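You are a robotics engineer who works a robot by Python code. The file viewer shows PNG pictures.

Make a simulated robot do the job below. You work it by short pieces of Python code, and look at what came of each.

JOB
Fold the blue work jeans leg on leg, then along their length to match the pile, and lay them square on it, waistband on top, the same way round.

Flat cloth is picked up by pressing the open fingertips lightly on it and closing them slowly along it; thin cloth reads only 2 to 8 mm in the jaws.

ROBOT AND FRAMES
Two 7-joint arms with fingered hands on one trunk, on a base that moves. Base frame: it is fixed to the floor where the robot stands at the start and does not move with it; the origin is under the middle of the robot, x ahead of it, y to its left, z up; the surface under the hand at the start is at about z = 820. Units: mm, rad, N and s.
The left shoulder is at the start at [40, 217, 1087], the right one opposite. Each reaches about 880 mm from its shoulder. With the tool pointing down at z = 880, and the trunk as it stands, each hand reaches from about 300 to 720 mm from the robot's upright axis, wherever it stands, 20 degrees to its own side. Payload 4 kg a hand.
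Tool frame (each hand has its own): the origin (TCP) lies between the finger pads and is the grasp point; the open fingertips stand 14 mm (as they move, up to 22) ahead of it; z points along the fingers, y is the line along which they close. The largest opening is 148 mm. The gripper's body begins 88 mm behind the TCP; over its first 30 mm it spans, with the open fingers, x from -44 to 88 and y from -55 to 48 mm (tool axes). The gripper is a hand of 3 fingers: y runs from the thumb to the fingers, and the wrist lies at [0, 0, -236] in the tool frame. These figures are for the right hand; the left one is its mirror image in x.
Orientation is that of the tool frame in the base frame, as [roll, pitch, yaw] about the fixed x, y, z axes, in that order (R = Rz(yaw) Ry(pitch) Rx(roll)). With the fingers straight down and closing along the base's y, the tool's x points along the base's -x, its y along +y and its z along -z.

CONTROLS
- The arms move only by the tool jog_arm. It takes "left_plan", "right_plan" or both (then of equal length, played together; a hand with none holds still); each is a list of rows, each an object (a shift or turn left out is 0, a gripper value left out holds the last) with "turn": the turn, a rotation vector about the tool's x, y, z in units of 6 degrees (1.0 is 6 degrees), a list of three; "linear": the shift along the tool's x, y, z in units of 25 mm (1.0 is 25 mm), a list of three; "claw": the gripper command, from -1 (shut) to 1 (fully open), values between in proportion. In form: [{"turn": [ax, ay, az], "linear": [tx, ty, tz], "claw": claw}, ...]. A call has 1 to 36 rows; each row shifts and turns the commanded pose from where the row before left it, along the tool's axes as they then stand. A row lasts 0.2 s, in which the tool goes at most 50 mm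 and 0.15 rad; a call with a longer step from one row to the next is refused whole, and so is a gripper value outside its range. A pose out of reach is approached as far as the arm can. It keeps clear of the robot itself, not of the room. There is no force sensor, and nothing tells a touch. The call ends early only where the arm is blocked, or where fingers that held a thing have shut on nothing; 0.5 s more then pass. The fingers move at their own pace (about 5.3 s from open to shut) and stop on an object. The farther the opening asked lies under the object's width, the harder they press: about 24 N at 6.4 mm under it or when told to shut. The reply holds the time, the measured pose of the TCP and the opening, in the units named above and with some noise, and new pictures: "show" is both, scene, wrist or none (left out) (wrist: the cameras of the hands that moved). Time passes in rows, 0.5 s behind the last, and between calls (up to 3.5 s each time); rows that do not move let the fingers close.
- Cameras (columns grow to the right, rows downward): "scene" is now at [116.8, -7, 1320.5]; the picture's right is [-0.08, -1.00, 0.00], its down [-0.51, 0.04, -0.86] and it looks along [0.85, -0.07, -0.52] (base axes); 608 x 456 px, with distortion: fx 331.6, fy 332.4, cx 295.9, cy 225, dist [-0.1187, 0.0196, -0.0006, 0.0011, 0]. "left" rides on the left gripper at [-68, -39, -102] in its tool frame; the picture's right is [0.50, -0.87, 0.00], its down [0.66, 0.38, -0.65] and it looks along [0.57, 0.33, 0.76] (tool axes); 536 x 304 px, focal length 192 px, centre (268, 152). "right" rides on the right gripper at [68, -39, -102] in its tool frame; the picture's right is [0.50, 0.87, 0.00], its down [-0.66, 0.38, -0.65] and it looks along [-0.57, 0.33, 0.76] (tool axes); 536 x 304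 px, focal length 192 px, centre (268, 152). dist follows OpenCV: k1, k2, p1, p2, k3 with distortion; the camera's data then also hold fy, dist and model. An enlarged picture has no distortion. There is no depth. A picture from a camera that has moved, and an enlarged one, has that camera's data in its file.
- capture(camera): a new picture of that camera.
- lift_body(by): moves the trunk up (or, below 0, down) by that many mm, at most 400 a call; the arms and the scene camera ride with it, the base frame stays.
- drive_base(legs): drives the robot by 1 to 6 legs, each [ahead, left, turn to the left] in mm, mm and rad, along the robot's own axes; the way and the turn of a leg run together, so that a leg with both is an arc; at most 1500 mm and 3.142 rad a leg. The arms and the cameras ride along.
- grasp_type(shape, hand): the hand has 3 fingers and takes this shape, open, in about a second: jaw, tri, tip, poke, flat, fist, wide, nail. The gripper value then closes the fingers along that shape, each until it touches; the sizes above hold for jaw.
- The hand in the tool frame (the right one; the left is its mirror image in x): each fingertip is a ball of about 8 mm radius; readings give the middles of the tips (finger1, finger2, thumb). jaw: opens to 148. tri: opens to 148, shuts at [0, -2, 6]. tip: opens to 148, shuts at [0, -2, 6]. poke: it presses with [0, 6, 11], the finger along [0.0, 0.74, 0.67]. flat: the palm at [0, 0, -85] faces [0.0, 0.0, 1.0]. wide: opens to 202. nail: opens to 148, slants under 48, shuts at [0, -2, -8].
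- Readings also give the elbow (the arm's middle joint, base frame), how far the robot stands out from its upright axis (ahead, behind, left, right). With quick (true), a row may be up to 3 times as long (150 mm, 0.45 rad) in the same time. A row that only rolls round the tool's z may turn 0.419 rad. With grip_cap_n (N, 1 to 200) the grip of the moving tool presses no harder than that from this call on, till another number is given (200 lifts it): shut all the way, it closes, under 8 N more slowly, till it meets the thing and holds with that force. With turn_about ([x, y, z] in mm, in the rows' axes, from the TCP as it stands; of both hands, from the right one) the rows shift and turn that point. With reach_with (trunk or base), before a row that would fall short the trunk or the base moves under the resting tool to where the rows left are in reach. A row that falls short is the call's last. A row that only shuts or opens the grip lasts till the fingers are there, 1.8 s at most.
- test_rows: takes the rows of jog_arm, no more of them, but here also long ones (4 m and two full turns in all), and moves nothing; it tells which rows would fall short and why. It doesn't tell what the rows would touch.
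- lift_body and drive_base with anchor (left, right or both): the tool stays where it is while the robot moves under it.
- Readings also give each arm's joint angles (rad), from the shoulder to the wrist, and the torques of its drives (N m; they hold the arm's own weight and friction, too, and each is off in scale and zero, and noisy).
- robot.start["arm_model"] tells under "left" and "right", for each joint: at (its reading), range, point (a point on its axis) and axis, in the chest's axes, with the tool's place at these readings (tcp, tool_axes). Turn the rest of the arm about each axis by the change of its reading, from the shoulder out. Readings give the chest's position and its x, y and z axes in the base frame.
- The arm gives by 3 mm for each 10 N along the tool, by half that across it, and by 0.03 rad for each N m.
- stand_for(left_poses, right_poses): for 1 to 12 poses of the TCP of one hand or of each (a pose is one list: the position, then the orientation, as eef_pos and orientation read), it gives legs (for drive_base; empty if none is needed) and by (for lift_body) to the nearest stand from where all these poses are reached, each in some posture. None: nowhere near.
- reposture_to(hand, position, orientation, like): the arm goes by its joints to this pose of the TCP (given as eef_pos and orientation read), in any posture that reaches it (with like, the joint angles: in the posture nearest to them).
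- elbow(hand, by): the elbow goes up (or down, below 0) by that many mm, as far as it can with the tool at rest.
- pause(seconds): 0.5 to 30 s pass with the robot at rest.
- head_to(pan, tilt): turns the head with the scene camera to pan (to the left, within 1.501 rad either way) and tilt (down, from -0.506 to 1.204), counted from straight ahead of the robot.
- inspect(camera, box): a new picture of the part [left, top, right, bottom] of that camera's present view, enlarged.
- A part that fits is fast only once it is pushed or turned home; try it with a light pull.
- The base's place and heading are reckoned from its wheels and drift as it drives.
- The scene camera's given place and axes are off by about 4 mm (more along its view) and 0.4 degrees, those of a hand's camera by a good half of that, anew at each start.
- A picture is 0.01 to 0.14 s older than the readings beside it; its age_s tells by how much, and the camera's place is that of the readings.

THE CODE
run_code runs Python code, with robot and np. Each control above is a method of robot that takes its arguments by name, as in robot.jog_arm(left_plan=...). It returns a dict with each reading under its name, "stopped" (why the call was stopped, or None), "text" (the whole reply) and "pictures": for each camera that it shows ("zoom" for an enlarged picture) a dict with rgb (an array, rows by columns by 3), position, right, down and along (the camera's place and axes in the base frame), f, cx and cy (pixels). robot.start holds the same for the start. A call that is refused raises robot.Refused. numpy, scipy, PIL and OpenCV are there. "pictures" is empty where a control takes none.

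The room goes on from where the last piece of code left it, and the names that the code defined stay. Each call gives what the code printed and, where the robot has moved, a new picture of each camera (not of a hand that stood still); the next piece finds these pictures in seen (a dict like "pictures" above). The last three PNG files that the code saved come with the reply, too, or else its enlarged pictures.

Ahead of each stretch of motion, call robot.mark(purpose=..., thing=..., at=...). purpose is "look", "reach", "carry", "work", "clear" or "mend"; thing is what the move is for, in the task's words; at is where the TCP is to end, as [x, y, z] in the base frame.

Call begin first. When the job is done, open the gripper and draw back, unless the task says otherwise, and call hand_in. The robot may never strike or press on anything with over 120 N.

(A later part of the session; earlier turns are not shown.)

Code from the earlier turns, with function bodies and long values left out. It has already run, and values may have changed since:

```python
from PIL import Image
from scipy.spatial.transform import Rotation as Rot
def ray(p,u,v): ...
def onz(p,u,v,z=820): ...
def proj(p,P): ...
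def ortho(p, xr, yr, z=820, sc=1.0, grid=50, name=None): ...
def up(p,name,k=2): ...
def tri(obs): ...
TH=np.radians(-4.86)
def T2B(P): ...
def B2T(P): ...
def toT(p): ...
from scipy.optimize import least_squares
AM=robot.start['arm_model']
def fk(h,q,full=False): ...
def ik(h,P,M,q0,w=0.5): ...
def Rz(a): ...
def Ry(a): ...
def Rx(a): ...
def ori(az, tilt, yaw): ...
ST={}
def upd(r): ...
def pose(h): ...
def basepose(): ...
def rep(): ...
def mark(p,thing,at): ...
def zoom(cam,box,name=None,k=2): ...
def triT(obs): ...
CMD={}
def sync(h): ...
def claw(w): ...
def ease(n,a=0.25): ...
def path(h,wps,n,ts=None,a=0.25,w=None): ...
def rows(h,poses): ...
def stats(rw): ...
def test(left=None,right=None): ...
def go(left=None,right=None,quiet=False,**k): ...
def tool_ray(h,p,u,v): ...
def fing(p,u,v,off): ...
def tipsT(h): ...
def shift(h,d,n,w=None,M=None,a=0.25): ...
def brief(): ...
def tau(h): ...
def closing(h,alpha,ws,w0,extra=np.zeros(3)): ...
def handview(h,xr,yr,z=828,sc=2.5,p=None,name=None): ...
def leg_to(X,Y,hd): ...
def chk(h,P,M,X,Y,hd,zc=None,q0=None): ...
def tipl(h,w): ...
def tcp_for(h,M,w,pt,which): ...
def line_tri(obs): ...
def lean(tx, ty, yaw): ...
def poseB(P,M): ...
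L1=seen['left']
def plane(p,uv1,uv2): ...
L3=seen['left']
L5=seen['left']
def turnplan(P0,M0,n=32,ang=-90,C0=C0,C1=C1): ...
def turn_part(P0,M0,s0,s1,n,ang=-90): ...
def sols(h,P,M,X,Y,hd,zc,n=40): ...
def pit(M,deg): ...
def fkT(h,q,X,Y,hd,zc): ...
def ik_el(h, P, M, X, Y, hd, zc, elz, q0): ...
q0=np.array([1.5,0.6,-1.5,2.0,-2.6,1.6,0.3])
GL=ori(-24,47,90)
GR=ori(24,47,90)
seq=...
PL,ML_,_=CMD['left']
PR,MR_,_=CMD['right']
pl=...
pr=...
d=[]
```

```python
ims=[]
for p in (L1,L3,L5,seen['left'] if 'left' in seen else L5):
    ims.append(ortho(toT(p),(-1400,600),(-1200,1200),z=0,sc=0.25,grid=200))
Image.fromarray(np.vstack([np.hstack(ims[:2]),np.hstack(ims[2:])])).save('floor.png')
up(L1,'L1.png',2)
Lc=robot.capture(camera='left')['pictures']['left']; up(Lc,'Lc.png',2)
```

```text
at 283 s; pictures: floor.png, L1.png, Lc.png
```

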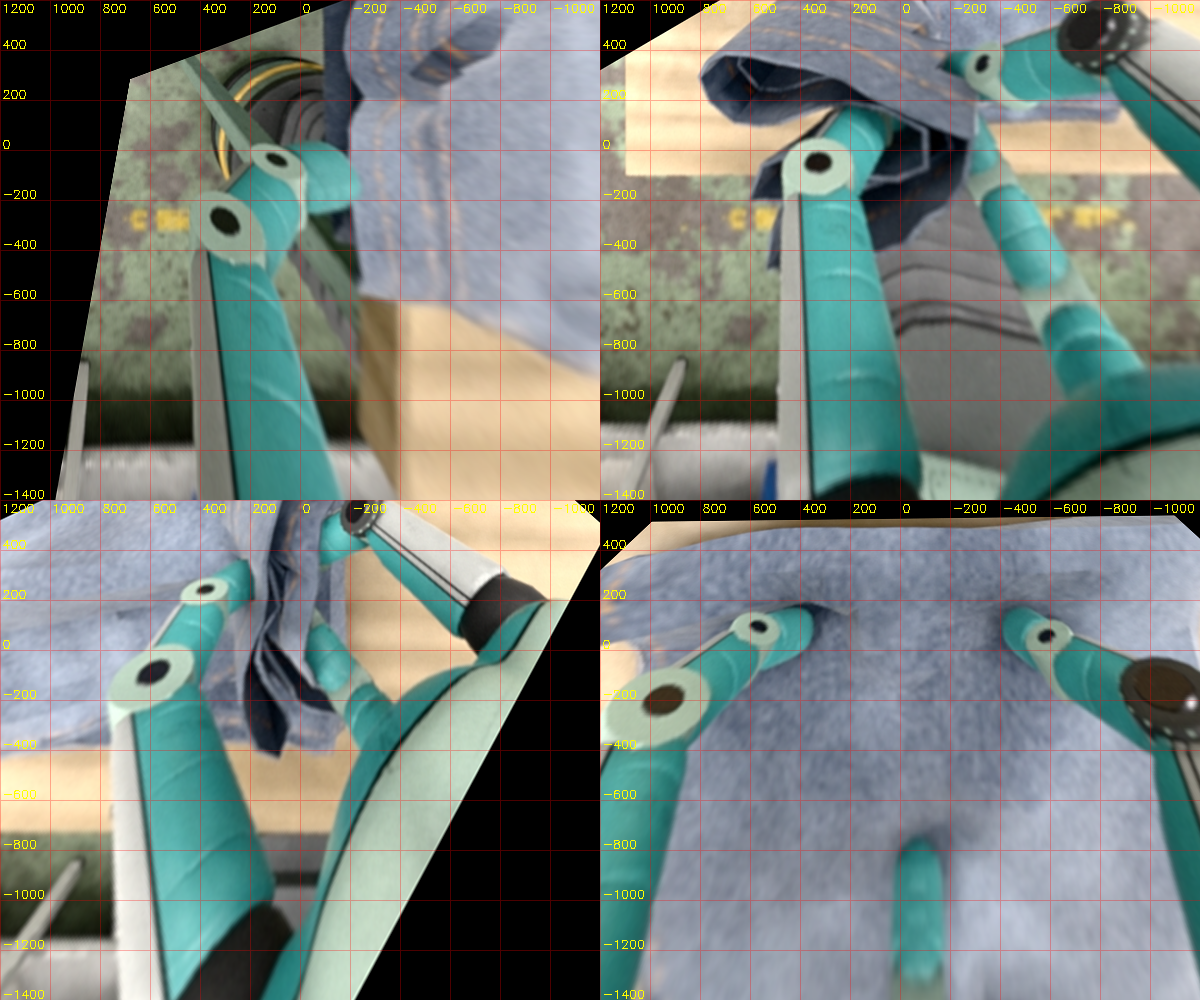

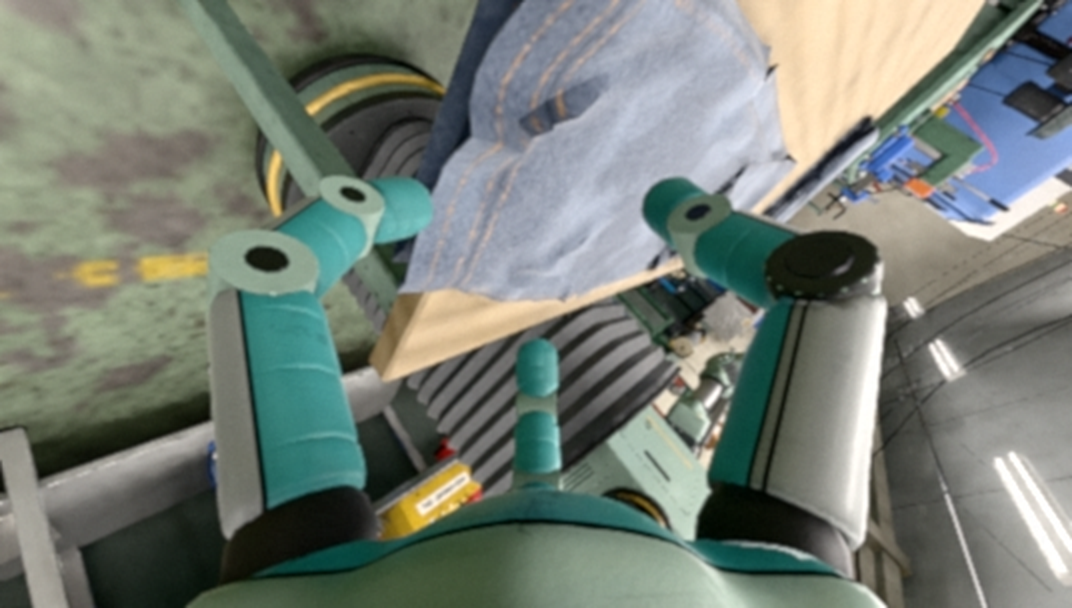

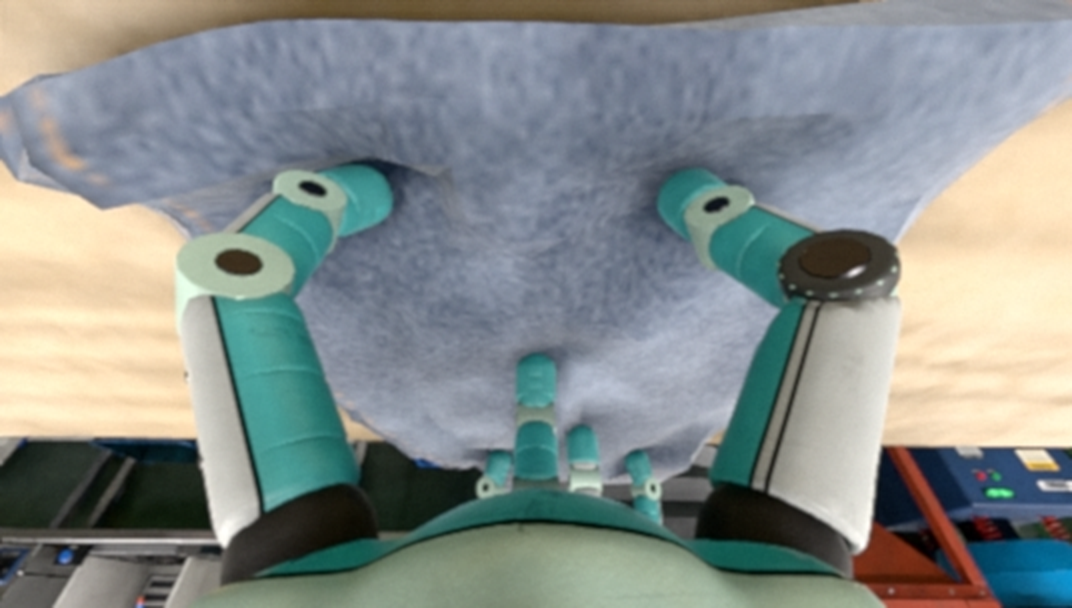

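```python
mark("reach","folded jeans at the waistband end",(375,-25,830))
go(left=pl,right=pr,quiet=True); brief()
r=upd(robot.drive_base(legs=[leg_to(-322,-88,0)])); print(r['stopped'])
r=upd(robot.head_to(pan=0.0,tilt=0.55))
sync('left'); sync('right'); rep()
z1=zoom('scene',(190,150,400,310),'z1.png',k=2)
```

```text
left err [-29.04  18.81 -53.  ] rot [ 26.69  41.86 -32.69] w 98.8
right err [-217.94  130.06  -48.2 ] rot [ -6.13  36.65 -21.91] w 98.3
STOPPED stopped in row 8 (right hand): the held thing left the tool; the commanded pose is now the measured one
["left joints allow a turn about the tool's z of: [2.269, -4.014]", "right joints allow a turn about the tool's z of: [2.094, -4.538]", 'stopped in row 8 (right hand): the held thing left the tool; the commanded pose is now the measured one']
   left tips z [872.29 882.94 875.39] tau [20.32  1.69  6.84  0.77  0.26 -0.01 -0.28] tips [-50.1  29.    5.7  49.6  29.2   6.7   0.2 -57.7   6.1] chest 1118.1
   right tips z [874.87 878.9  892.2 ] tau [14.96 -0.51  6.54  0.68 -0.19 -0.1  -0.12] tips [ 50.3  30.    6.1 -49.4  28.6   5.6  -0.6 -58.    5.9] chest 1118.1
None
t 289.0 stopped None base (array([-311.01,  -88.67]), np.float64(-0.35391593569049057)) chest z 1118.1
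left [255.98   6.41 883.8 ] z [-0.11 -0.04 -0.99] y [-0.56  0.83  0.03] w 98.8 
   q [ 1.55  0.33 -1.51  1.23 -2.17  2.01 -0.73] tau [20.62  1.5   6.62  0.74  0.23  0.08 -0.32] elb [  82.02  215.72 1112.  ] 
   tips [-50.1  29.    5.7  49.6  29.2   6.7   0.2 -57.7   6.1]
right [ 67.44 -33.01 887.5 ] z [ 0.18  0.03 -0.98] y [-0.98 -0.01 -0.18] w 98.6 
   q [ 1.5   0.09 -1.49  2.03 -2.5   2.1   1.19] tau [15.12 -0.77  6.29  0.97 -0.27 -0.01 -0.07] elb [  90.71 -311.43 1095.  ] 
   tips [ 50.3  30.    6.1 -49.4  28.6   5.6  -0.6 -58.    5.9]
at 289 s; pictures: scene, right, left, z1.png
```

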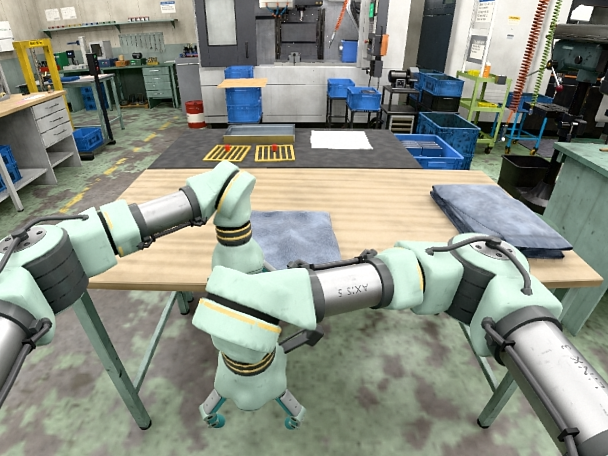

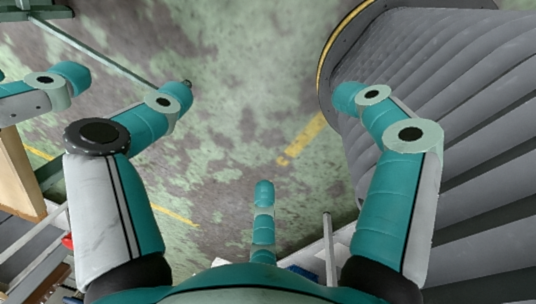

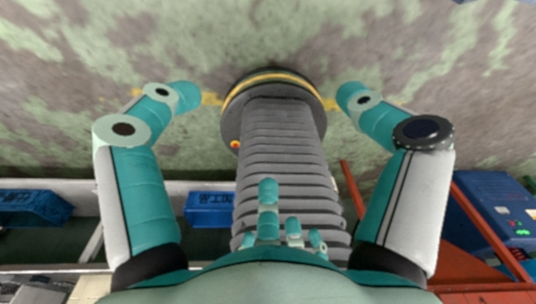

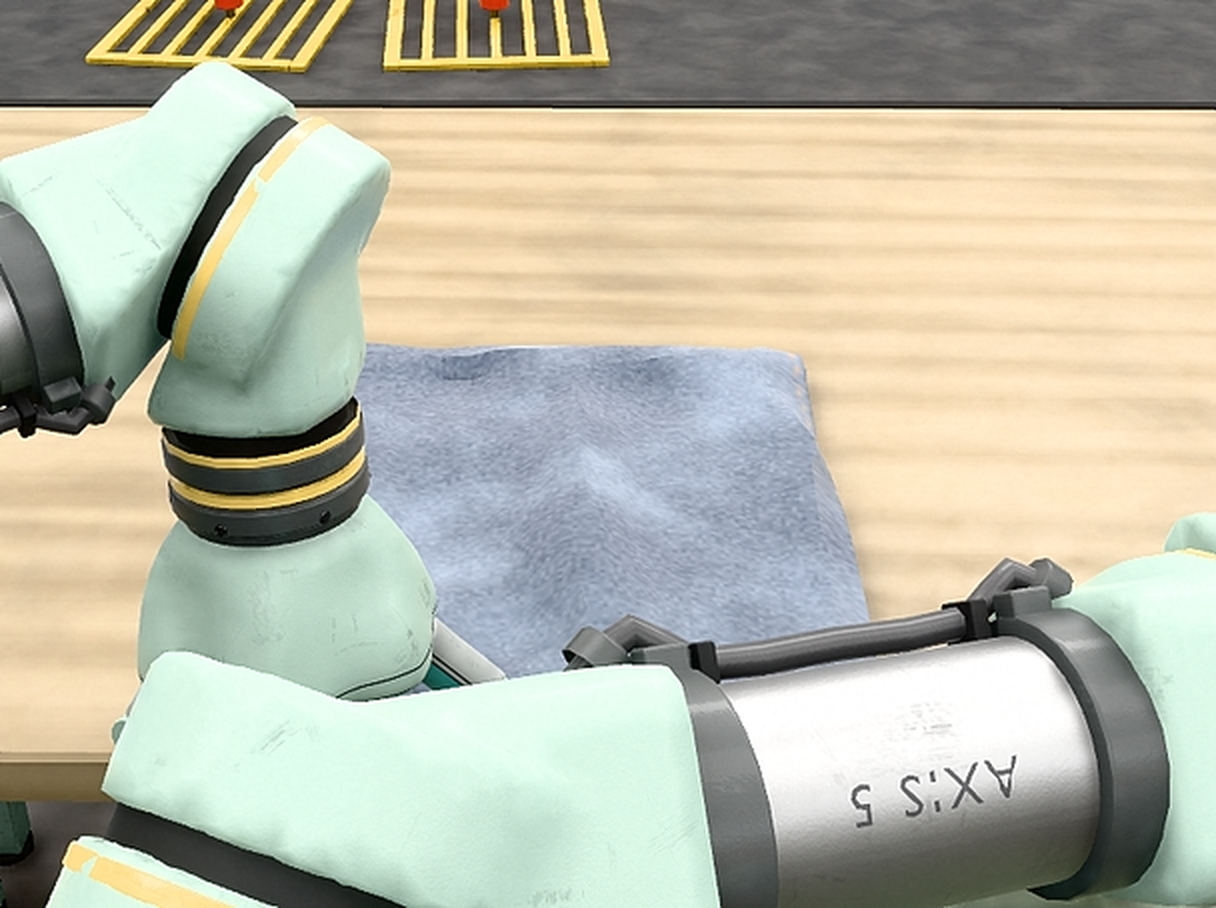

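```python
CMD['left'][2]=100; CMD['right'][2]=100
pl=path('left',[((268,2,915),ori(-26,22,78)),((282,-12,930),GL)],22,w=100)
pr=path('right',[((110,-135,912),lean(14,10,3)),((205,-172,928),ori(26,30,90)),((282,-166,930),GR)],22,w=100)
r=test(left=pl,right=pr)
if 'every row is in reach' in r['text']:
    r=go(left=pl,right=pr,quiet=True); brief()
    z1=zoom('scene',(190,180,400,340),'z1.png',k=2)
```

```text
{'left_plan': (np.float64(4.2), np.float64(0.064)), 'right_plan': (np.float64(19.6), np.float64(0.082))}
every row is in reach
left fingertips at the last pose, as now bent (base frame): [[290.0, 16.0, 904.0], [242.0, -71.0, 904.0], [318.0, -56.0, 968.0]]
right fingertips at the last pose, as now bent (base frame): [[269.0, -241.0, 905.0], [236.0, -147.0, 905.0], [308.0, -175.0, 968.0]]
left err [-0.73  0.69  0.2 ] rot [-0.11  0.03 -0.14] w 98.8
right err [0.26 0.22 0.1 ] rot [ 0.13 -0.02  0.04] w 98.6
["left joints allow a turn about the tool's z of: [4.887, -2.618]", "right joints allow a turn about the tool's z of: [2.618, -4.887]"]
   left tips z [905.   904.37 968.25] tau [17.1   3.33  6.92  2.   -0.4  -0.53 -0.35] tips [-50.1  29.    5.7  49.6  29.2   6.7   0.2 -57.7   6.1] chest 1118.1
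   right tips z [903.88 905.44 968.55] tau [15.43 -0.18  6.55  1.29 -0.77 -0.39 -0.03] tips [ 50.3  30.    6.1 -49.4  28.6   5.6  -0.6 -58.    5.9] chest 1118.1
at 295 s; pictures: scene, right, left, z1.png
```

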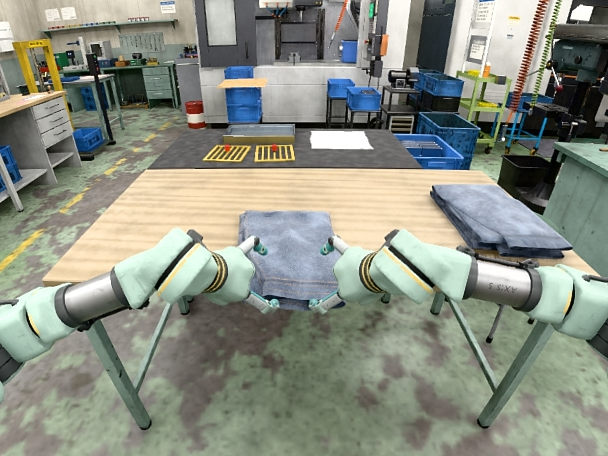

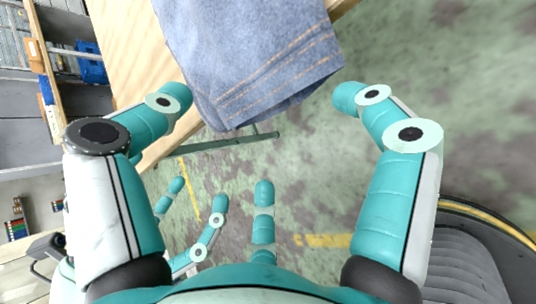

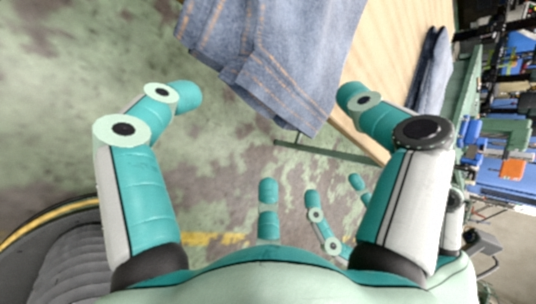

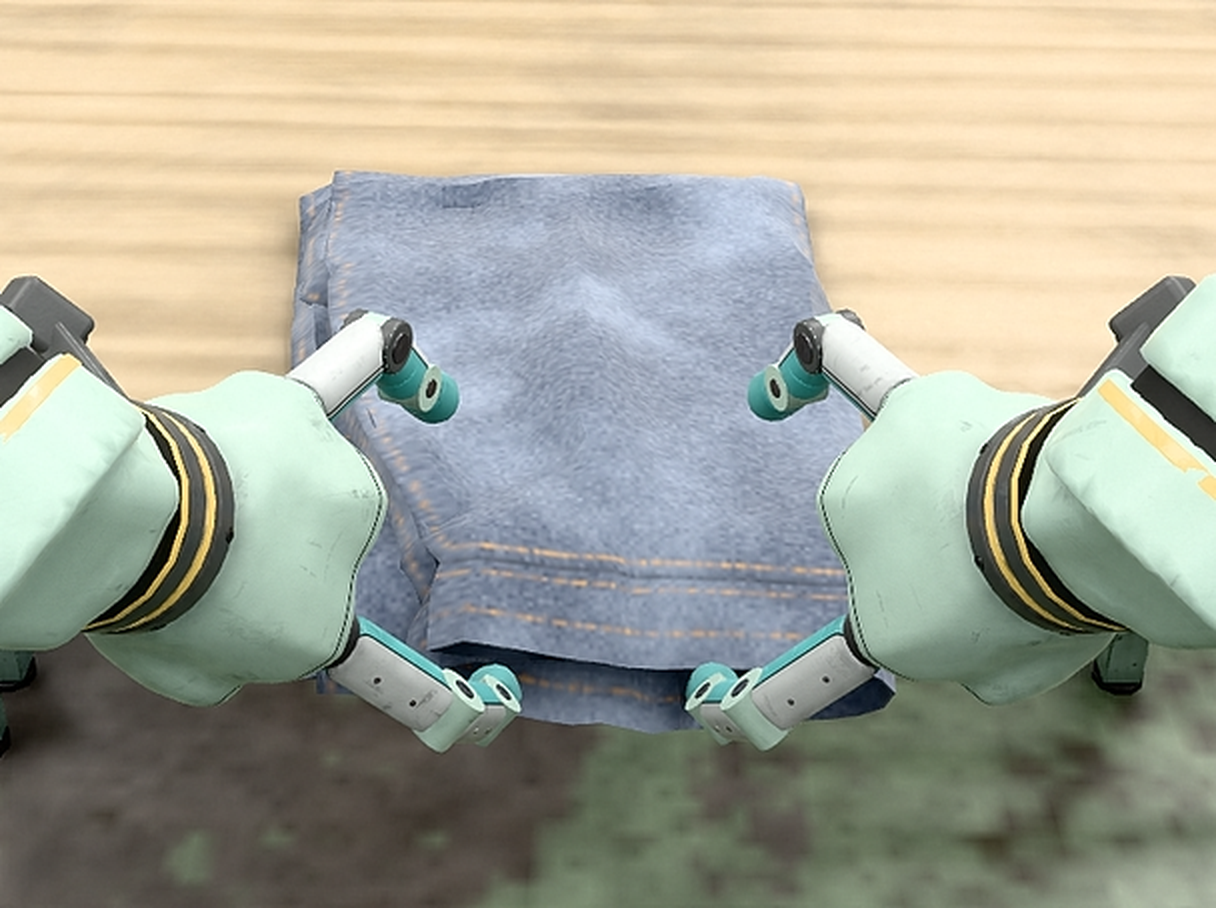

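```python
S7=seen['scene']; zS7=z1
zLa=zoom('left',(150,0,400,180)); zRa=zoom('right',(130,0,400,180))
zP7=zoom('scene',(410,165,590,275))
r=upd(robot.lift_body(by=-105)); print(r['stopped'])
sync('left'); sync('right'); rep()
zLb=zoom('left',(150,0,400,200),'zl.png'); zRb=zoom('right',(130,0,400,200),'zr.png')
zS8=zoom('scene',(200,150,390,290),'z1.png')
```

```text
None
t 296.7 stopped None base (array([-311.11,  -88.68]), np.float64(-0.35391593569049057)) chest z 1014.0
left [281.68 -11.38 826.6 ] z [ 0.67 -0.3  -0.68] y [-0.62  0.28 -0.73] w 98.8 
   q [ 1.23  0.61 -1.19  2.02 -2.85  1.57  0.44] tau [16.68  2.34  6.95  1.67 -0.42 -0.62 -0.31] elb [ 27.54 313.46 920.  ] 
   tips [-50.1  29.    5.7  49.6  29.2   6.7   0.2 -57.7   6.1]
right [ 281.87 -165.92  826.8 ] z [ 0.67  0.3  -0.68] y [-0.62 -0.28 -0.73] w 98.6 
   q [ 1.39  0.64 -1.41  2.01 -2.78  1.43  0.62] tau [15.4   0.4   6.66  1.18 -0.75 -0.47 -0.04] elb [  32.48 -500.05  963.  ] 
   tips [ 50.3  30.    6.1 -49.4  28.6   5.6  -0.6 -58.    5.9]
at 297 s; pictures: scene, right, left, zl.png, zr.png, z1.png
```

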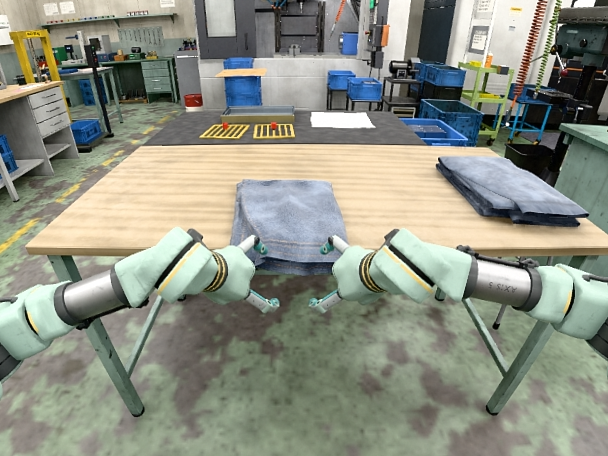

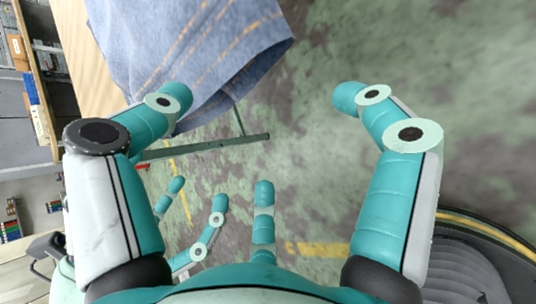

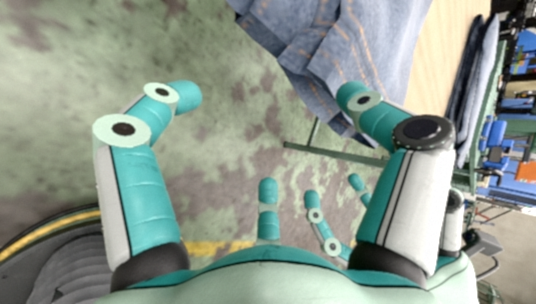

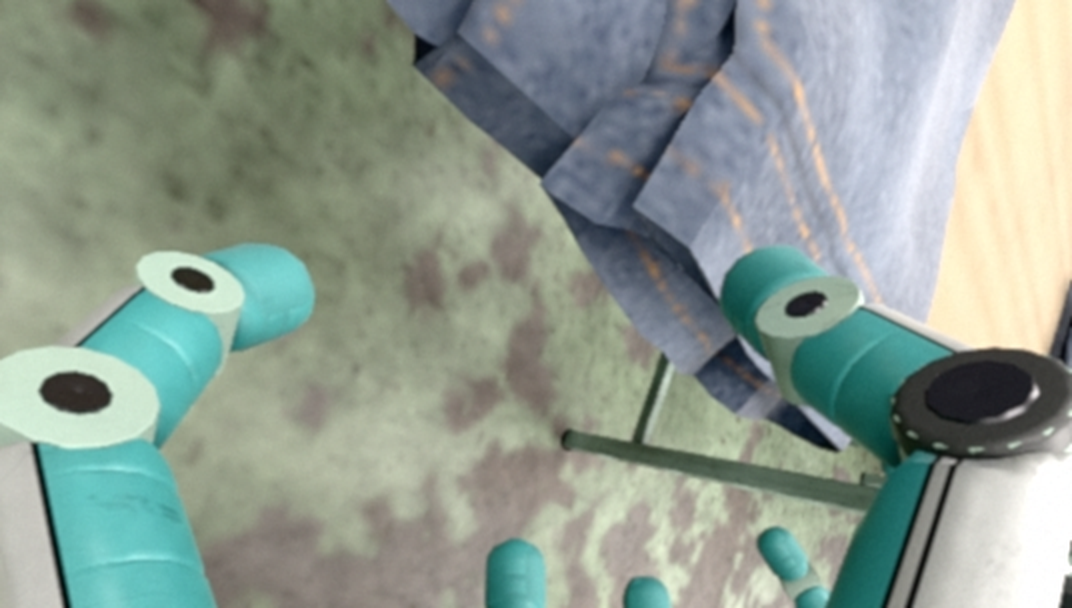

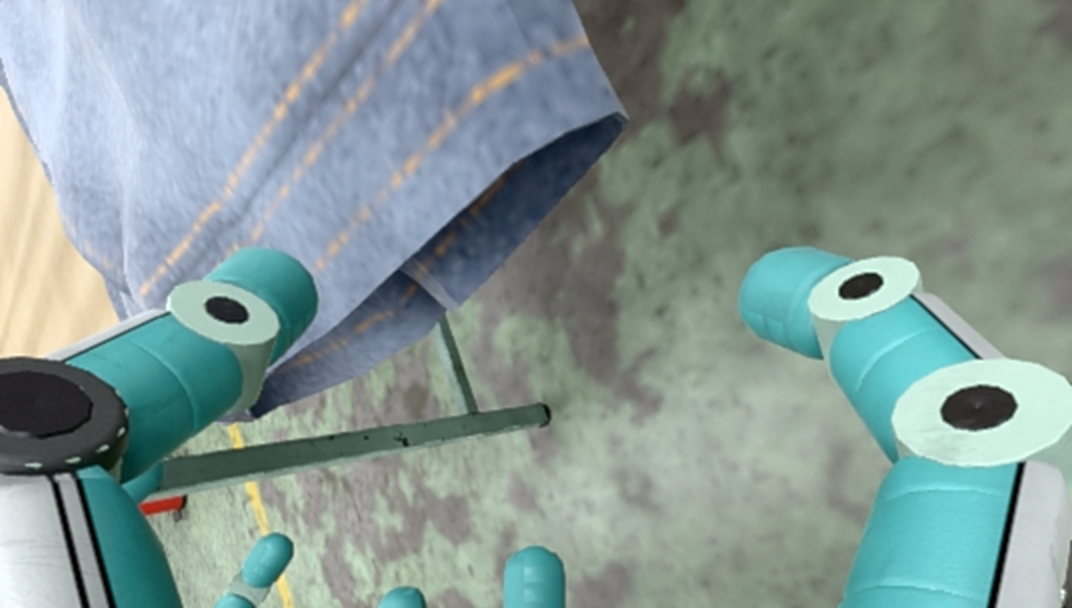

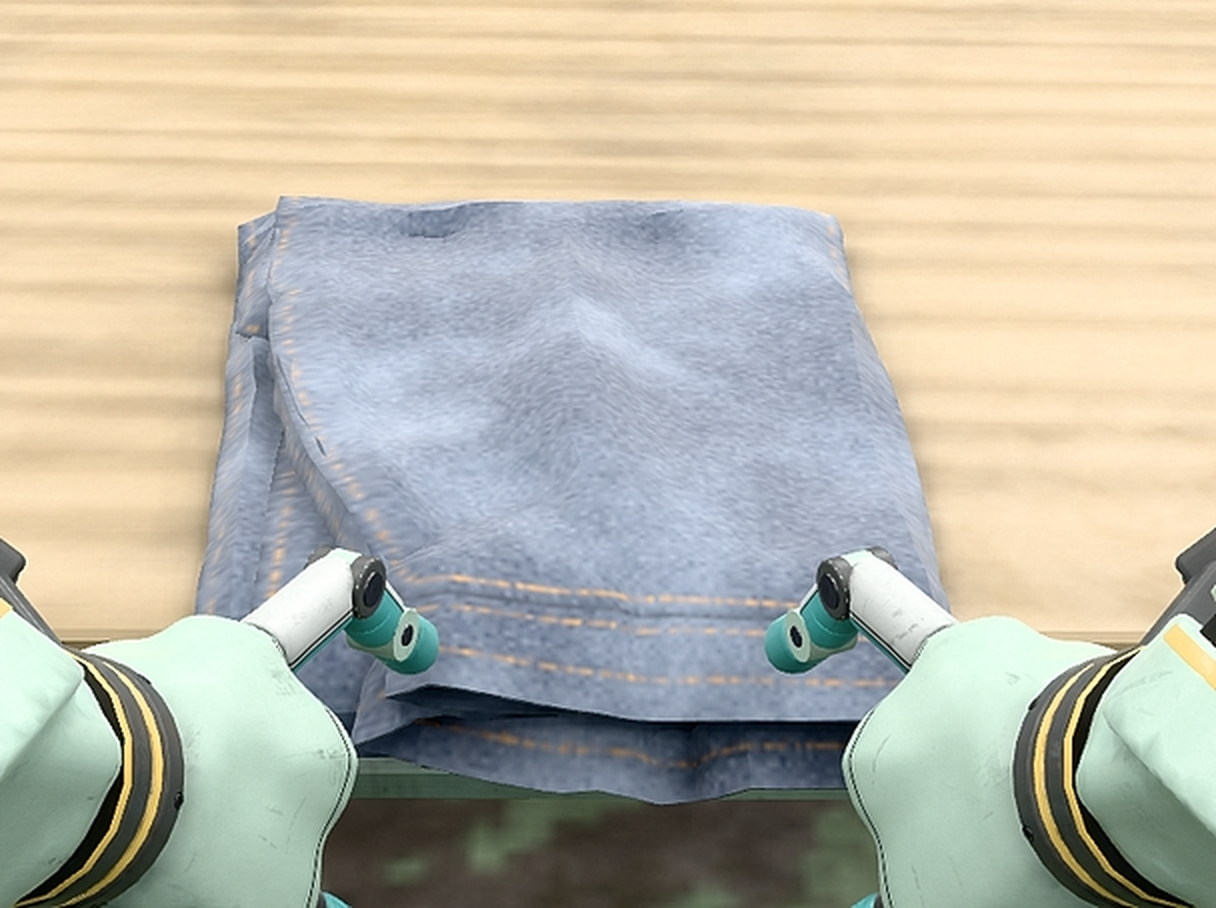

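```python
print('kink',triT([(zLb,695/2,372/2),(zRb,445/2,317/2),(zS8,665/2,803/2)]))
print('right corner',triT([(zLb,840/2,448/2),(zRb,627/2,120/2)]))
print('top left',triT([(zLb,635/2,207/2),(zS8,385/2,693/2)]))
print('low left',triT([(zLb,543/2,182/2),(zS8,355/2,752/2)]))
print('top mid',triT([(zRb,400/2,267/2),(zS8,645/2,719/2)]))
print('table edge',[np.round(onz(toT(zS8),u/2,v/2,820),1) for u,v in [(60,637),(1050,638)]])
up(zLa,'zla.png',2); up(zRa,'zra.png',2)
a=ortho(toT(zS7),(300,760),(-260,120),z=845,sc=2,grid=20); b=ortho(toT(zS8),(300,760),(-260,120),z=845,sc=2,grid=20)
Image.fromarray(np.hstack([a,b])).save('cmp.png')
```

```text
kink (array([ 336.6 , -111.22,  793.  ]), [2.3, 2.0, 2.3])
right corner (array([ 337.15, -202.82,  815.64]), [4.0, 4.0])
top left (array([339.74, -17.75, 834.1 ]), [1.6, 1.6])
low left (array([342.56,  -6.86, 810.01]), [0.4, 0.4])
top mid (array([ 360.65, -104.38,  801.77]), [5.8, 5.8])
table edge [array([393. , 100.3, 820. ]), array([ 391.1, -243.8,  820. ])]
at 297 s; pictures: zla.png, zra.png, cmp.png
```

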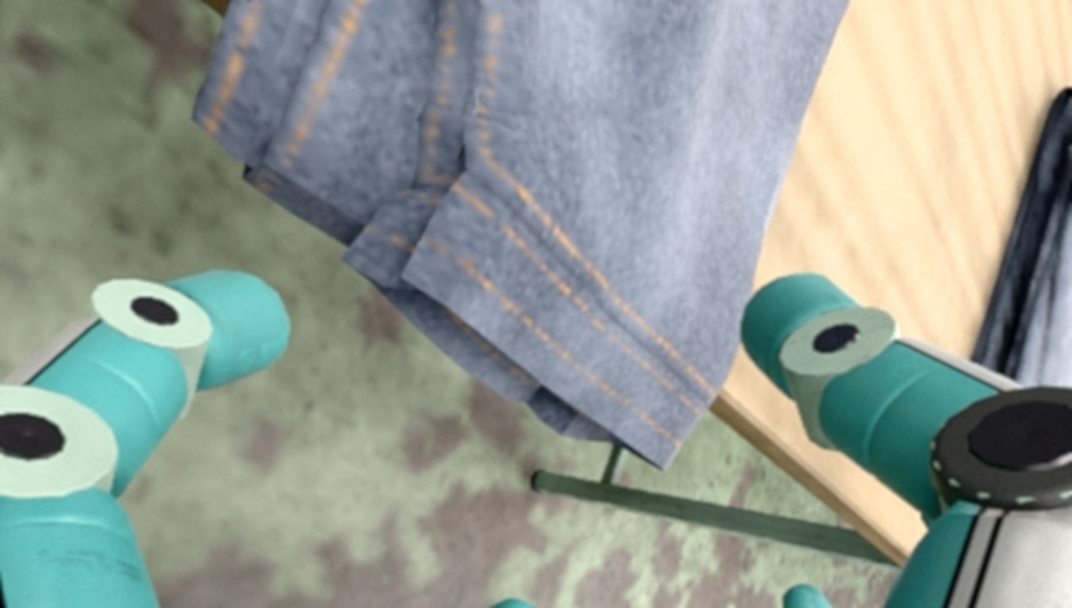

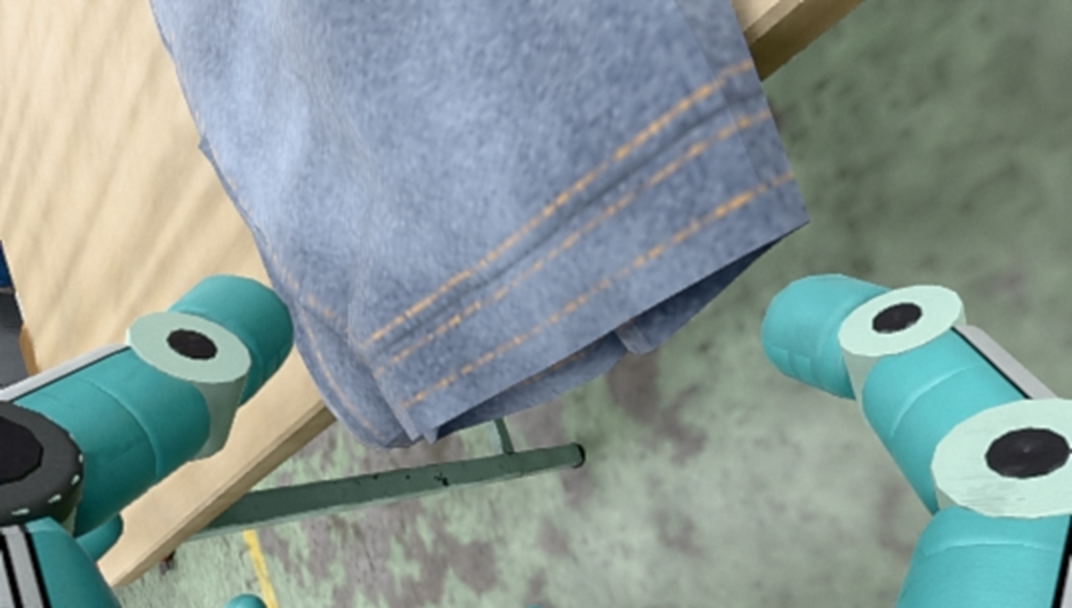

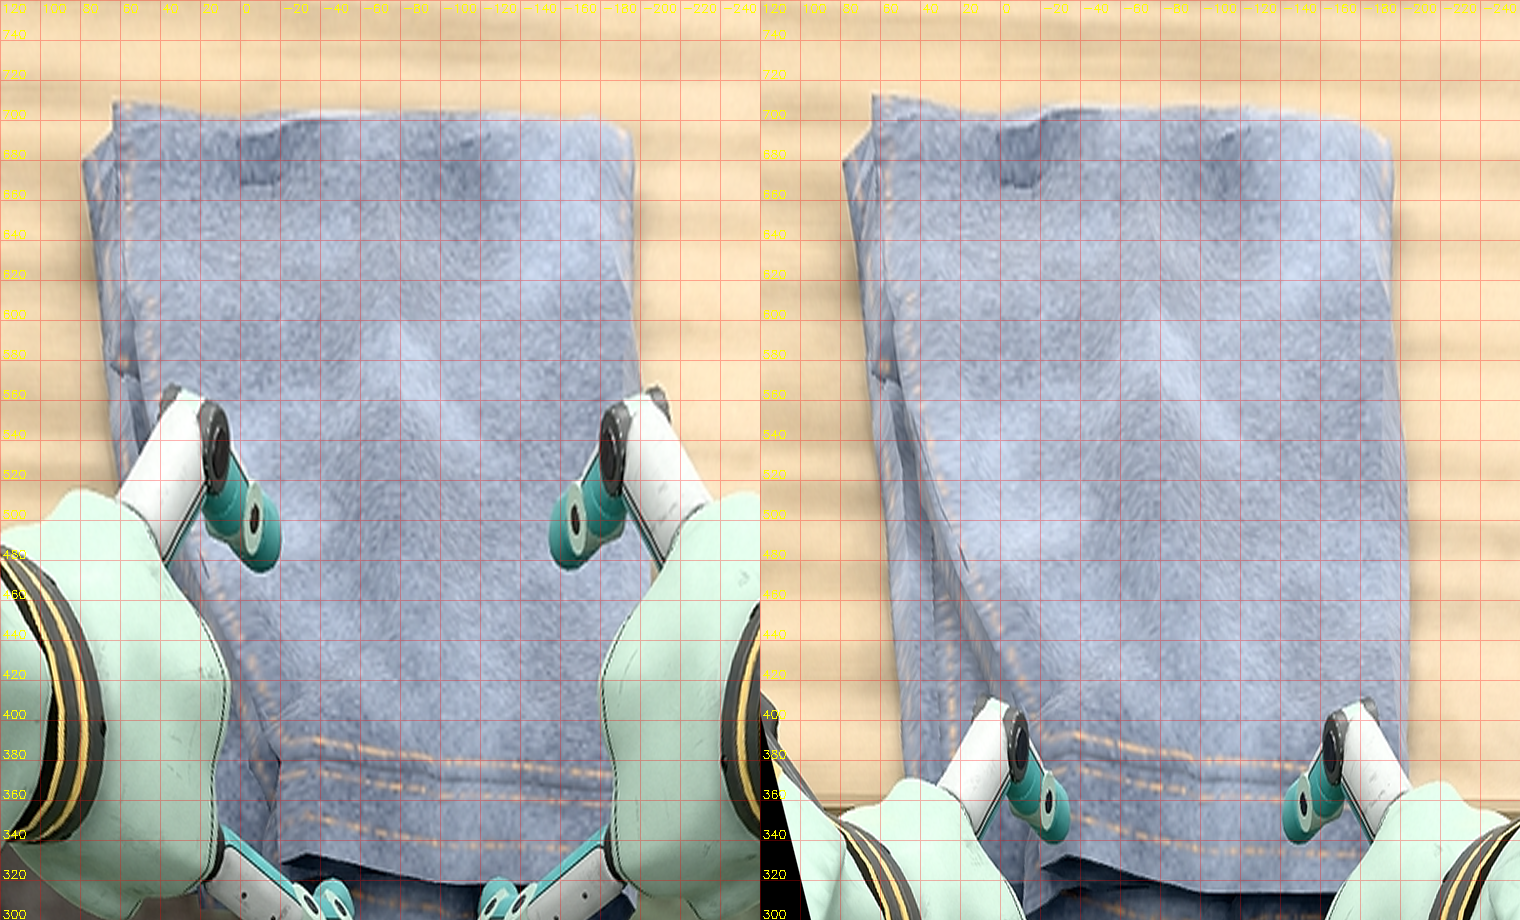

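```python
print('hem corner',triT([(zLa,245/2,178/2),(zLb,415/2,65/2)]))
GL=ori(-13,48,90); GR=ori(13,48,90)
pl=path('left',[((305,-22,816),ori(-20,47,90)),((340,-29,814),GL),((384,-31,814),GL)],14,w=128)
test(left=pl)
for P_,M_,w_ in pl[::2]+pl[-1:]: print(np.round(P_), np.round((P_+(M_@tipl('left',w_).T).T)).ravel())
```

```text
hem corner (array([356.87,  24.16, 789.1 ]), [0.0, 0.0])
{'left_plan': (np.float64(10.4), np.float64(0.035))}
every row is in reach
left fingertips at the last pose, as now bent (base frame): [[381.0, -11.0, 788.0], [351.0, -106.0, 788.0], [421.0, -76.0, 853.0]]
[283. -12. 826.] [290.  53. 795. 239. -61. 796. 332. -34. 874.]
[292. -17. 820.] [297.  48. 790. 250. -67. 790. 342. -37. 869.]
[310. -23. 815.] [311.  42. 785. 271. -76. 785. 361. -41. 864.]
[330. -28. 814.] [327.  38. 784. 295. -83. 783. 381. -41. 863.]
[351. -30. 814.] [345.  35. 783. 317. -86. 783. 402. -42. 863.]
[371. -31. 814.] [366.  34. 783. 338. -87. 783. 422. -43. 863.]
[383. -31. 814.] [377.  34. 783. 349. -87. 783. 434. -43. 863.]
[384. -31. 814.] [379.  34. 783. 351. -87. 783. 435. -43. 863.]
at 297 s; pictures: scene
```

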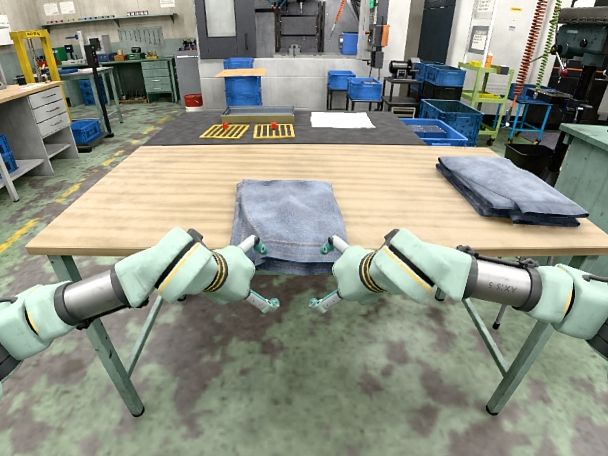

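```python
q0=np.array([1.5,0.6,-1.5,2.0,-2.6,1.2,0.3])
for zc in (1014,850):
  for X in (-311,-400):
    for de in (-120,-40,40,120):
      row=[]
      for tilt,sp in ((60,8),(70,8),(60,15),(70,15)):
        M=ori(-sp,tilt,90); wr=np.array((375,60,815))-236*M[:,2]
        q,e,ez=ik_el('left',(375,60,815),M,X,0,0,zc,(zc+wr[2])/2+de,q0)
        row.append('%d/%d: q5 %.2f q6 %.1f%s'%(tilt,sp,q[4],q[5],'' if e<2 else '!'))
      print(zc,X,de,' | '.join(row))
bx,by=ST['robot x, y, heading'][:2]; bx,by,_=B2T([bx,by,0]); print(bx,by)
for h,P,M in (('left',(280,-15,812),ori(-8,72,90)),('right',(280,-165,812),ori(8,72,90))):
    qa=np.array(ST[h+'_joint angles'])
    qb,e,er,el=chk(h,P,M,bx,by,-0.35,q0=np.array([1.3,0.62,-1.5,2.1,0.4,-1.5,-1.3])); print(h,np.round(qa,2),np.round(qb,2),e,np.round(el))
    for s in np.linspace(0,1,9):
        P_,M_,pts=fkT(h,qa+(qb-qa)*s,bx,by,-0.35,1014); print('  ',np.round(P_),np.round(M_[:,2],2),np.round(P_-236*M_[:,2]))
```

```text
1014 -311 -120 60/8: q5 -3.35 q6 1.6 | 70/8: q5 -3.53 q6 1.4 | 60/15: q5 -3.20 q6 1.4 | 70/15: q5 -3.37 q6 1.2
1014 -311 -40 60/8: q5 -3.19 q6 1.4 | 70/8: q5 -3.45 q6 1.4 | 60/15: q5 -3.08 q6 1.3 | 70/15: q5 -3.36 q6 1.2
1014 -311 40 60/8: q5 -3.07 q6 1.3 | 70/8: q5 -3.38 q6 1.4 | 60/15: q5 -3.02 q6 1.1 | 70/15: q5 -3.36 q6 1.2
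1014 -311 120 60/8: q5 -2.99 q6 1.1 | 70/8: q5 -3.31 q6 1.3 | 60/15: q5 -3.02 q6 0.9 | 70/15: q5 -3.38 q6 1.1
1014 -400 -120 60/8: q5 -3.25 q6 1.3 | 70/8: q5 -3.38 q6 1.1 | 60/15: q5 -3.08 q6 1.2 | 70/15: q5 -3.19 q6 1.0
1014 -400 -40 60/8: q5 -3.00 q6 1.1 | 70/8: q5 -3.27 q6 1.1 | 60/15: q5 -2.86 q6 1.0 | 70/15: q5 -3.15 q6 0.9
1014 -400 40 60/8: q5 -2.82 q6 0.9 | 70/8: q5 -3.19 q6 1.0 | 60/15: q5 -2.74 q6 0.8 | 70/15: q5 -3.18 q6 0.8
1014 -400 120 60/8: q5 -2.72 q6 0.7 | 70/8: q5 -3.13 q6 0.9 | 60/15: q5 -2.83 q6 0.5 | 70/15: q5 -3.28 q6 0.7
850 -311 -120 60/8: q5 -3.30 q6 1.9 | 70/8: q5 -3.38 q6 1.8 | 60/15: q5 -3.12 q6 1.8 | 70/15: q5 -3.20 q6 1.6
850 -311 -40 60/8: q5 -2.99 q6 1.7 | 70/8: q5 -3.19 q6 1.6 | 60/15: q5 -2.84 q6 1.5 | 70/15: q5 -3.04 q6 1.4
850 -311 40 60/8: q5 -2.75 q6 1.4 | 70/8: q5 -3.03 q6 1.4 | 60/15: q5 -2.64 q6 1.2 | 70/15: q5 -2.94 q6 1.2
850 -311 120 60/8: q5 -2.56 q6 1.1 | 70/8: q5 -2.92 q6 1.2 | 60/15: q5 -2.50 q6 0.9 | 70/15: q5 -2.91 q6 1.0
850 -400 -120 60/8: q5 -3.28 q6 1.6 | 70/8: q5 -3.28 q6 1.4 | 60/15: q5 -3.11 q6 1.5 | 70/15: q5 -3.10 q6 1.3
850 -400 -40 60/8: q5 -2.85 q6 1.4 | 70/8: q5 -3.03 q6 1.3 | 60/15: q5 -2.69 q6 1.2 | 70/15: q5 -2.87 q6 1.1
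850 -400 40 60/8: q5 -2.51 q6 1.1 | 70/8: q5 -2.84 q6 1.1 | 60/15: q5 -2.38 q6 0.9 | 70/15: q5 -2.74 q6 0.9
850 -400 120 60/8: q5 -2.19 q6 0.7 | 70/8: q5 -2.71 q6 0.8 | 60/15: q5 -2.09 q6 0.5 | 70/15: q5 -2.72 q6 0.6
-311.1057657193495 -88.67611029007305
left [ 1.23  0.61 -1.19  2.02 -2.86  1.57  0.44] [ 1.12  0.56 -1.48  2.15  0.48 -1.76 -1.15] 0.0 [ 28. 294. 874.]
   [284. -13. 828.] [ 0.67 -0.3  -0.68] [125.  59. 987.]
   [ 221. -101.  826.] [ 0.43 -0.65 -0.62] [119.  52. 974.]
   [ 156. -165.  864.] [ 0.19 -0.89 -0.41] [112.  46. 960.]
   [ 122. -195.  928.] [ 0.07 -0.99 -0.08] [104.  40. 946.]
   [ 136. -192.  987.] [ 0.17 -0.96  0.23] [ 96.  34. 933.]
   [ 189. -165. 1007.] [ 0.43 -0.82  0.37] [ 87.  29. 921.]
   [ 250. -123.  972.] [ 0.73 -0.63  0.27] [ 78.  24. 908.]
   [285. -72. 897.] [ 0.92 -0.39  0.  ] [ 68.  20. 896.]
   [280. -15. 812.] [ 0.94 -0.13 -0.31] [ 58.  16. 885.]
right [ 1.39  0.64 -1.41  2.01 -2.78  1.43  0.62] [ 1.13  0.55 -1.48  2.14  0.47 -1.74 -1.16] 0.0 [  25. -473.  875.]
   [ 283. -167.  829.] [ 0.68  0.3  -0.67] [ 124. -237.  988.]
   [217. -81. 821.] [ 0.42  0.64 -0.65] [ 118. -231.  973.]
   [153. -18. 855.] [ 0.18  0.88 -0.44] [ 111. -226.  959.]
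   [123.  13. 918.] [ 0.08  0.99 -0.11] [ 103. -220.  945.]
   [141.  12. 976.] [0.19 0.96 0.19] [  95. -215.  932.]
   [194. -15. 997.] [0.46 0.83 0.33] [  87. -210.  919.]
   [253. -58. 966.] [0.74 0.62 0.25] [  77. -205.  907.]
   [ 286. -110.  894.] [ 0.92  0.38 -0.01] [  68. -201.  896.]
   [ 280. -165.  812.] [ 0.94  0.13 -0.31] [  58. -196.  885.]
at 297 s; pictures: none, as the robot has not moved
```

```python
GL=ori(-8,72,90); GR=ori(8,72,90)
def body(h,P,M,w):
    t=(P+(M@tipl(h,w).T).T); k=(P+(M@(tipl(h,w+40)-[0,0,48]).T).T)
    s=1 if h=='right' else -1
    pts=[(x,10) for x in t]+[(x,12) for x in k]+[(P-M[:,2]*d,55) for d in (110,160,236)]+[(P+M@np.array([s*75,-43,-105]),22)]
    return pts
def gap(a,b): return min(np.linalg.norm(x-y)-r1-r2 for x,r1 in a for y,r2 in b)
qR=np.array(ST['right_joint angles']); qL=np.array(ST['left_joint angles'])
Lb=body('left',*pose('left'),100)
for tgt,Mt in (((270,-420,850),GR),((250,-470,850),GR),((270,-400,850),ori(20,72,90))):
    qb,e,er,el=chk('right',tgt,Mt,bx,by,-0.35,q0=np.array([1.2,0.9,-1.4,2.0,0.5,-1.0,-1.3])); print(tgt,np.round(qb,2),e,np.round(el))
    g=[];xs=[]
    for s in np.linspace(0,1,13):
        P_,M_,pts=fkT('right',qR+(qb-qR)*s,bx,by,-0.35,1014); b=body('right',P_,M_,100); g.append(int(gap(b,Lb))); xs.append(int(max(x[0]+r for x,r in b)))
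    print('  gap',g,'\n  maxX',xs)
    Rb_=body('right',np.array(tgt,float),Mt,100)
    qc,e,er,el=chk('left',(275,-20,812),GL,bx,by,-0.35,q0=np.array([1.3,0.62,-1.5,2.1,0.4,-1.5,-1.3]))
    g=[];xs=[]
    for s in np.linspace(0,1,13):
        P_,M_,pts=fkT('left',qL+(qc-qL)*s,bx,by,-0.35,1014); b=body('left',P_,M_,100); g.append(int(gap(b,Rb_))); xs.append(int(max(x[0]+r for x,r in b)))
    print('  left gap',g,'\n  maxX',xs)
```

```text
(270, -420, 850) [ 1.19  1.28 -1.44  2.17  0.34 -0.88 -1.49] 0.0 [-146. -647.  964.]
  gap [54, 57, 49, 34, 47, 59, 81, 96, 116, 154, 195, 236, 286] 
  maxX [333, 297, 274, 261, 250, 245, 245, 248, 272, 295, 308, 305, 303]
  left gap [286, 237, 186, 171, 161, 164, 177, 190, 202, 214, 211, 222, 259] 
  maxX [333, 285, 263, 239, 220, 214, 219, 230, 258, 292, 309, 309, 308]
(250, -470, 850) [ 1.16  1.42 -1.44  2.15  0.26 -0.69 -1.52] 0.0 [-193. -662.  981.]
  gap [54, 67, 60, 51, 58, 86, 105, 118, 142, 180, 230, 282, 336] 
  maxX [333, 300, 277, 265, 254, 248, 246, 247, 264, 283, 292, 288, 283]
  left gap [336, 287, 237, 213, 206, 204, 221, 237, 249, 257, 258, 273, 309] 
  maxX [333, 285, 263, 239, 220, 214, 219, 230, 258, 292, 309, 309, 308]
(270, -400, 850) [ 1.25  1.3  -1.5   2.09  0.33 -0.53 -1.72] 0.0 [-153. -651.  973.]
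  gap [54, 66, 53, 40, 44, 69, 86, 103, 116, 143, 182, 231, 280] 
  maxX [333, 299, 277, 265, 255, 249, 248, 251, 260, 284, 301, 305, 302]
  left gap [279, 231, 181, 164, 153, 156, 176, 198, 204, 211, 205, 216, 253] 
  maxX [333, 285, 263, 239, 220, 214, 219, 230, 258, 292, 309, 309, 308]
at 297 s; pictures: none, as the robot has not moved
```

```python
def repo(h,P,M,q0):
    x,y,a=ST['robot x, y, heading']; X,Y,_=B2T([x,y,0]); hd=np.degrees(a-TH)
    q,e,er,el=chk(h,P,M,X,Y,hd,q0=np.array(q0))
    pb=poseB(P,M)
    r=upd(robot.reposture_to(hand=h,position=pb[:3],orientation=pb[3:],like=[float(v) for v in q]))
    print(h,r['stopped'],ST[h+'_joint angles'],pose(h)[0]); sync(h); return r
mark("reach","folded jeans at the waistband end (flat hands)",(375,-150,830))
r=repo('right',(265,-430,850),GR,[1.2,1.28,-1.44,2.15,0.34,-0.88,-1.49])
if not r['stopped']:
    mark("reach","folded jeans at the waistband end (flat hands)",(375,-30,830))
    r=repo('left',(280,-24,818),GL,[1.3,0.62,-1.6,2.1,0.4,-1.6,-1.15])
rep()
```

```text
right None [1.192, 1.309, -1.452, 2.173, 0.3, -0.85, -1.477] [ 264.52 -430.44  849.7 ]
left None [1.19, 0.536, -1.541, 2.14, 0.497, -1.772, -1.091] [280.1  -24.76 818.  ]
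t 308.1 stopped None base (array([-311.11,  -88.68]), np.float64(-0.35391593569049057)) chest z 1013.7
left [280.1  -24.76 818.  ] z [ 0.94 -0.14 -0.31] y [-0.3   0.04 -0.95] w 99.1 
   q [ 1.19  0.54 -1.54  2.14  0.5  -1.77 -1.09] tau [16.46  1.53  6.53  2.8  -0.67 -0.42 -0.31] elb [ 32.82 286.81 893.  ] 
   tips [-50.1  29.    5.7  49.6  29.2   6.7   0.2 -57.7   6.1]
right [ 264.59 -430.13  849.9 ] z [ 0.94  0.13 -0.31] y [-0.3  -0.04 -0.95] w 98.6 
   q [ 1.16  1.31 -1.41  2.17  0.31 -0.85 -1.49] tau [ 9.3   4.51  6.61  1.98 -0.7  -0.02 -0.09] elb [-160.34 -651.93  969.  ] 
   tips [ 50.3  30.    6.1 -49.4  28.6   5.6  -0.6 -58.    5.9]
at 308 s; pictures: scene, right, left
```

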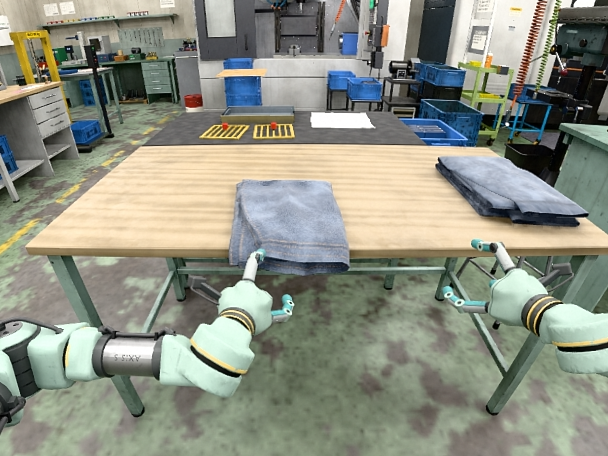

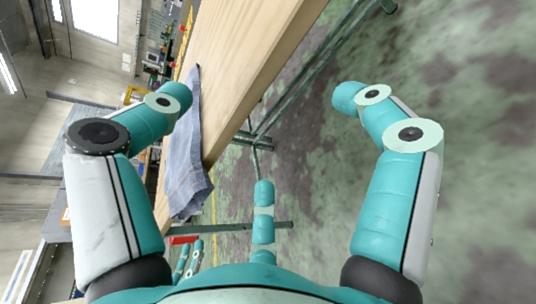

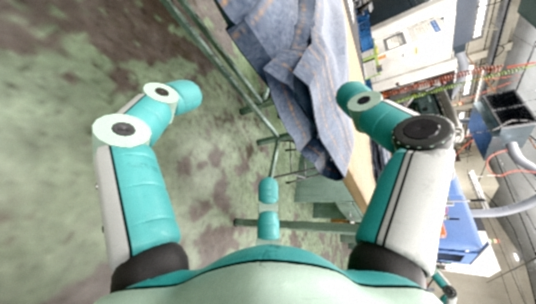

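```python
zRc=zoom('right',(130,110,270,240),'zr.png'); zLc=zoom('left',(190,0,400,190),'zl.png'); zS9=zoom('scene',(215,215,365,300),'z1.png')
for p in (zRc,zLc): print(toT(p)['position'],p['rgb'].shape)
```

```text
[ 189.97 -509.74  918.6 ] (304, 536, 3)
[206.25  54.17 886.3 ] (304, 536, 3)
at 308 s; pictures: zr.png, zl.png, z1.png
```

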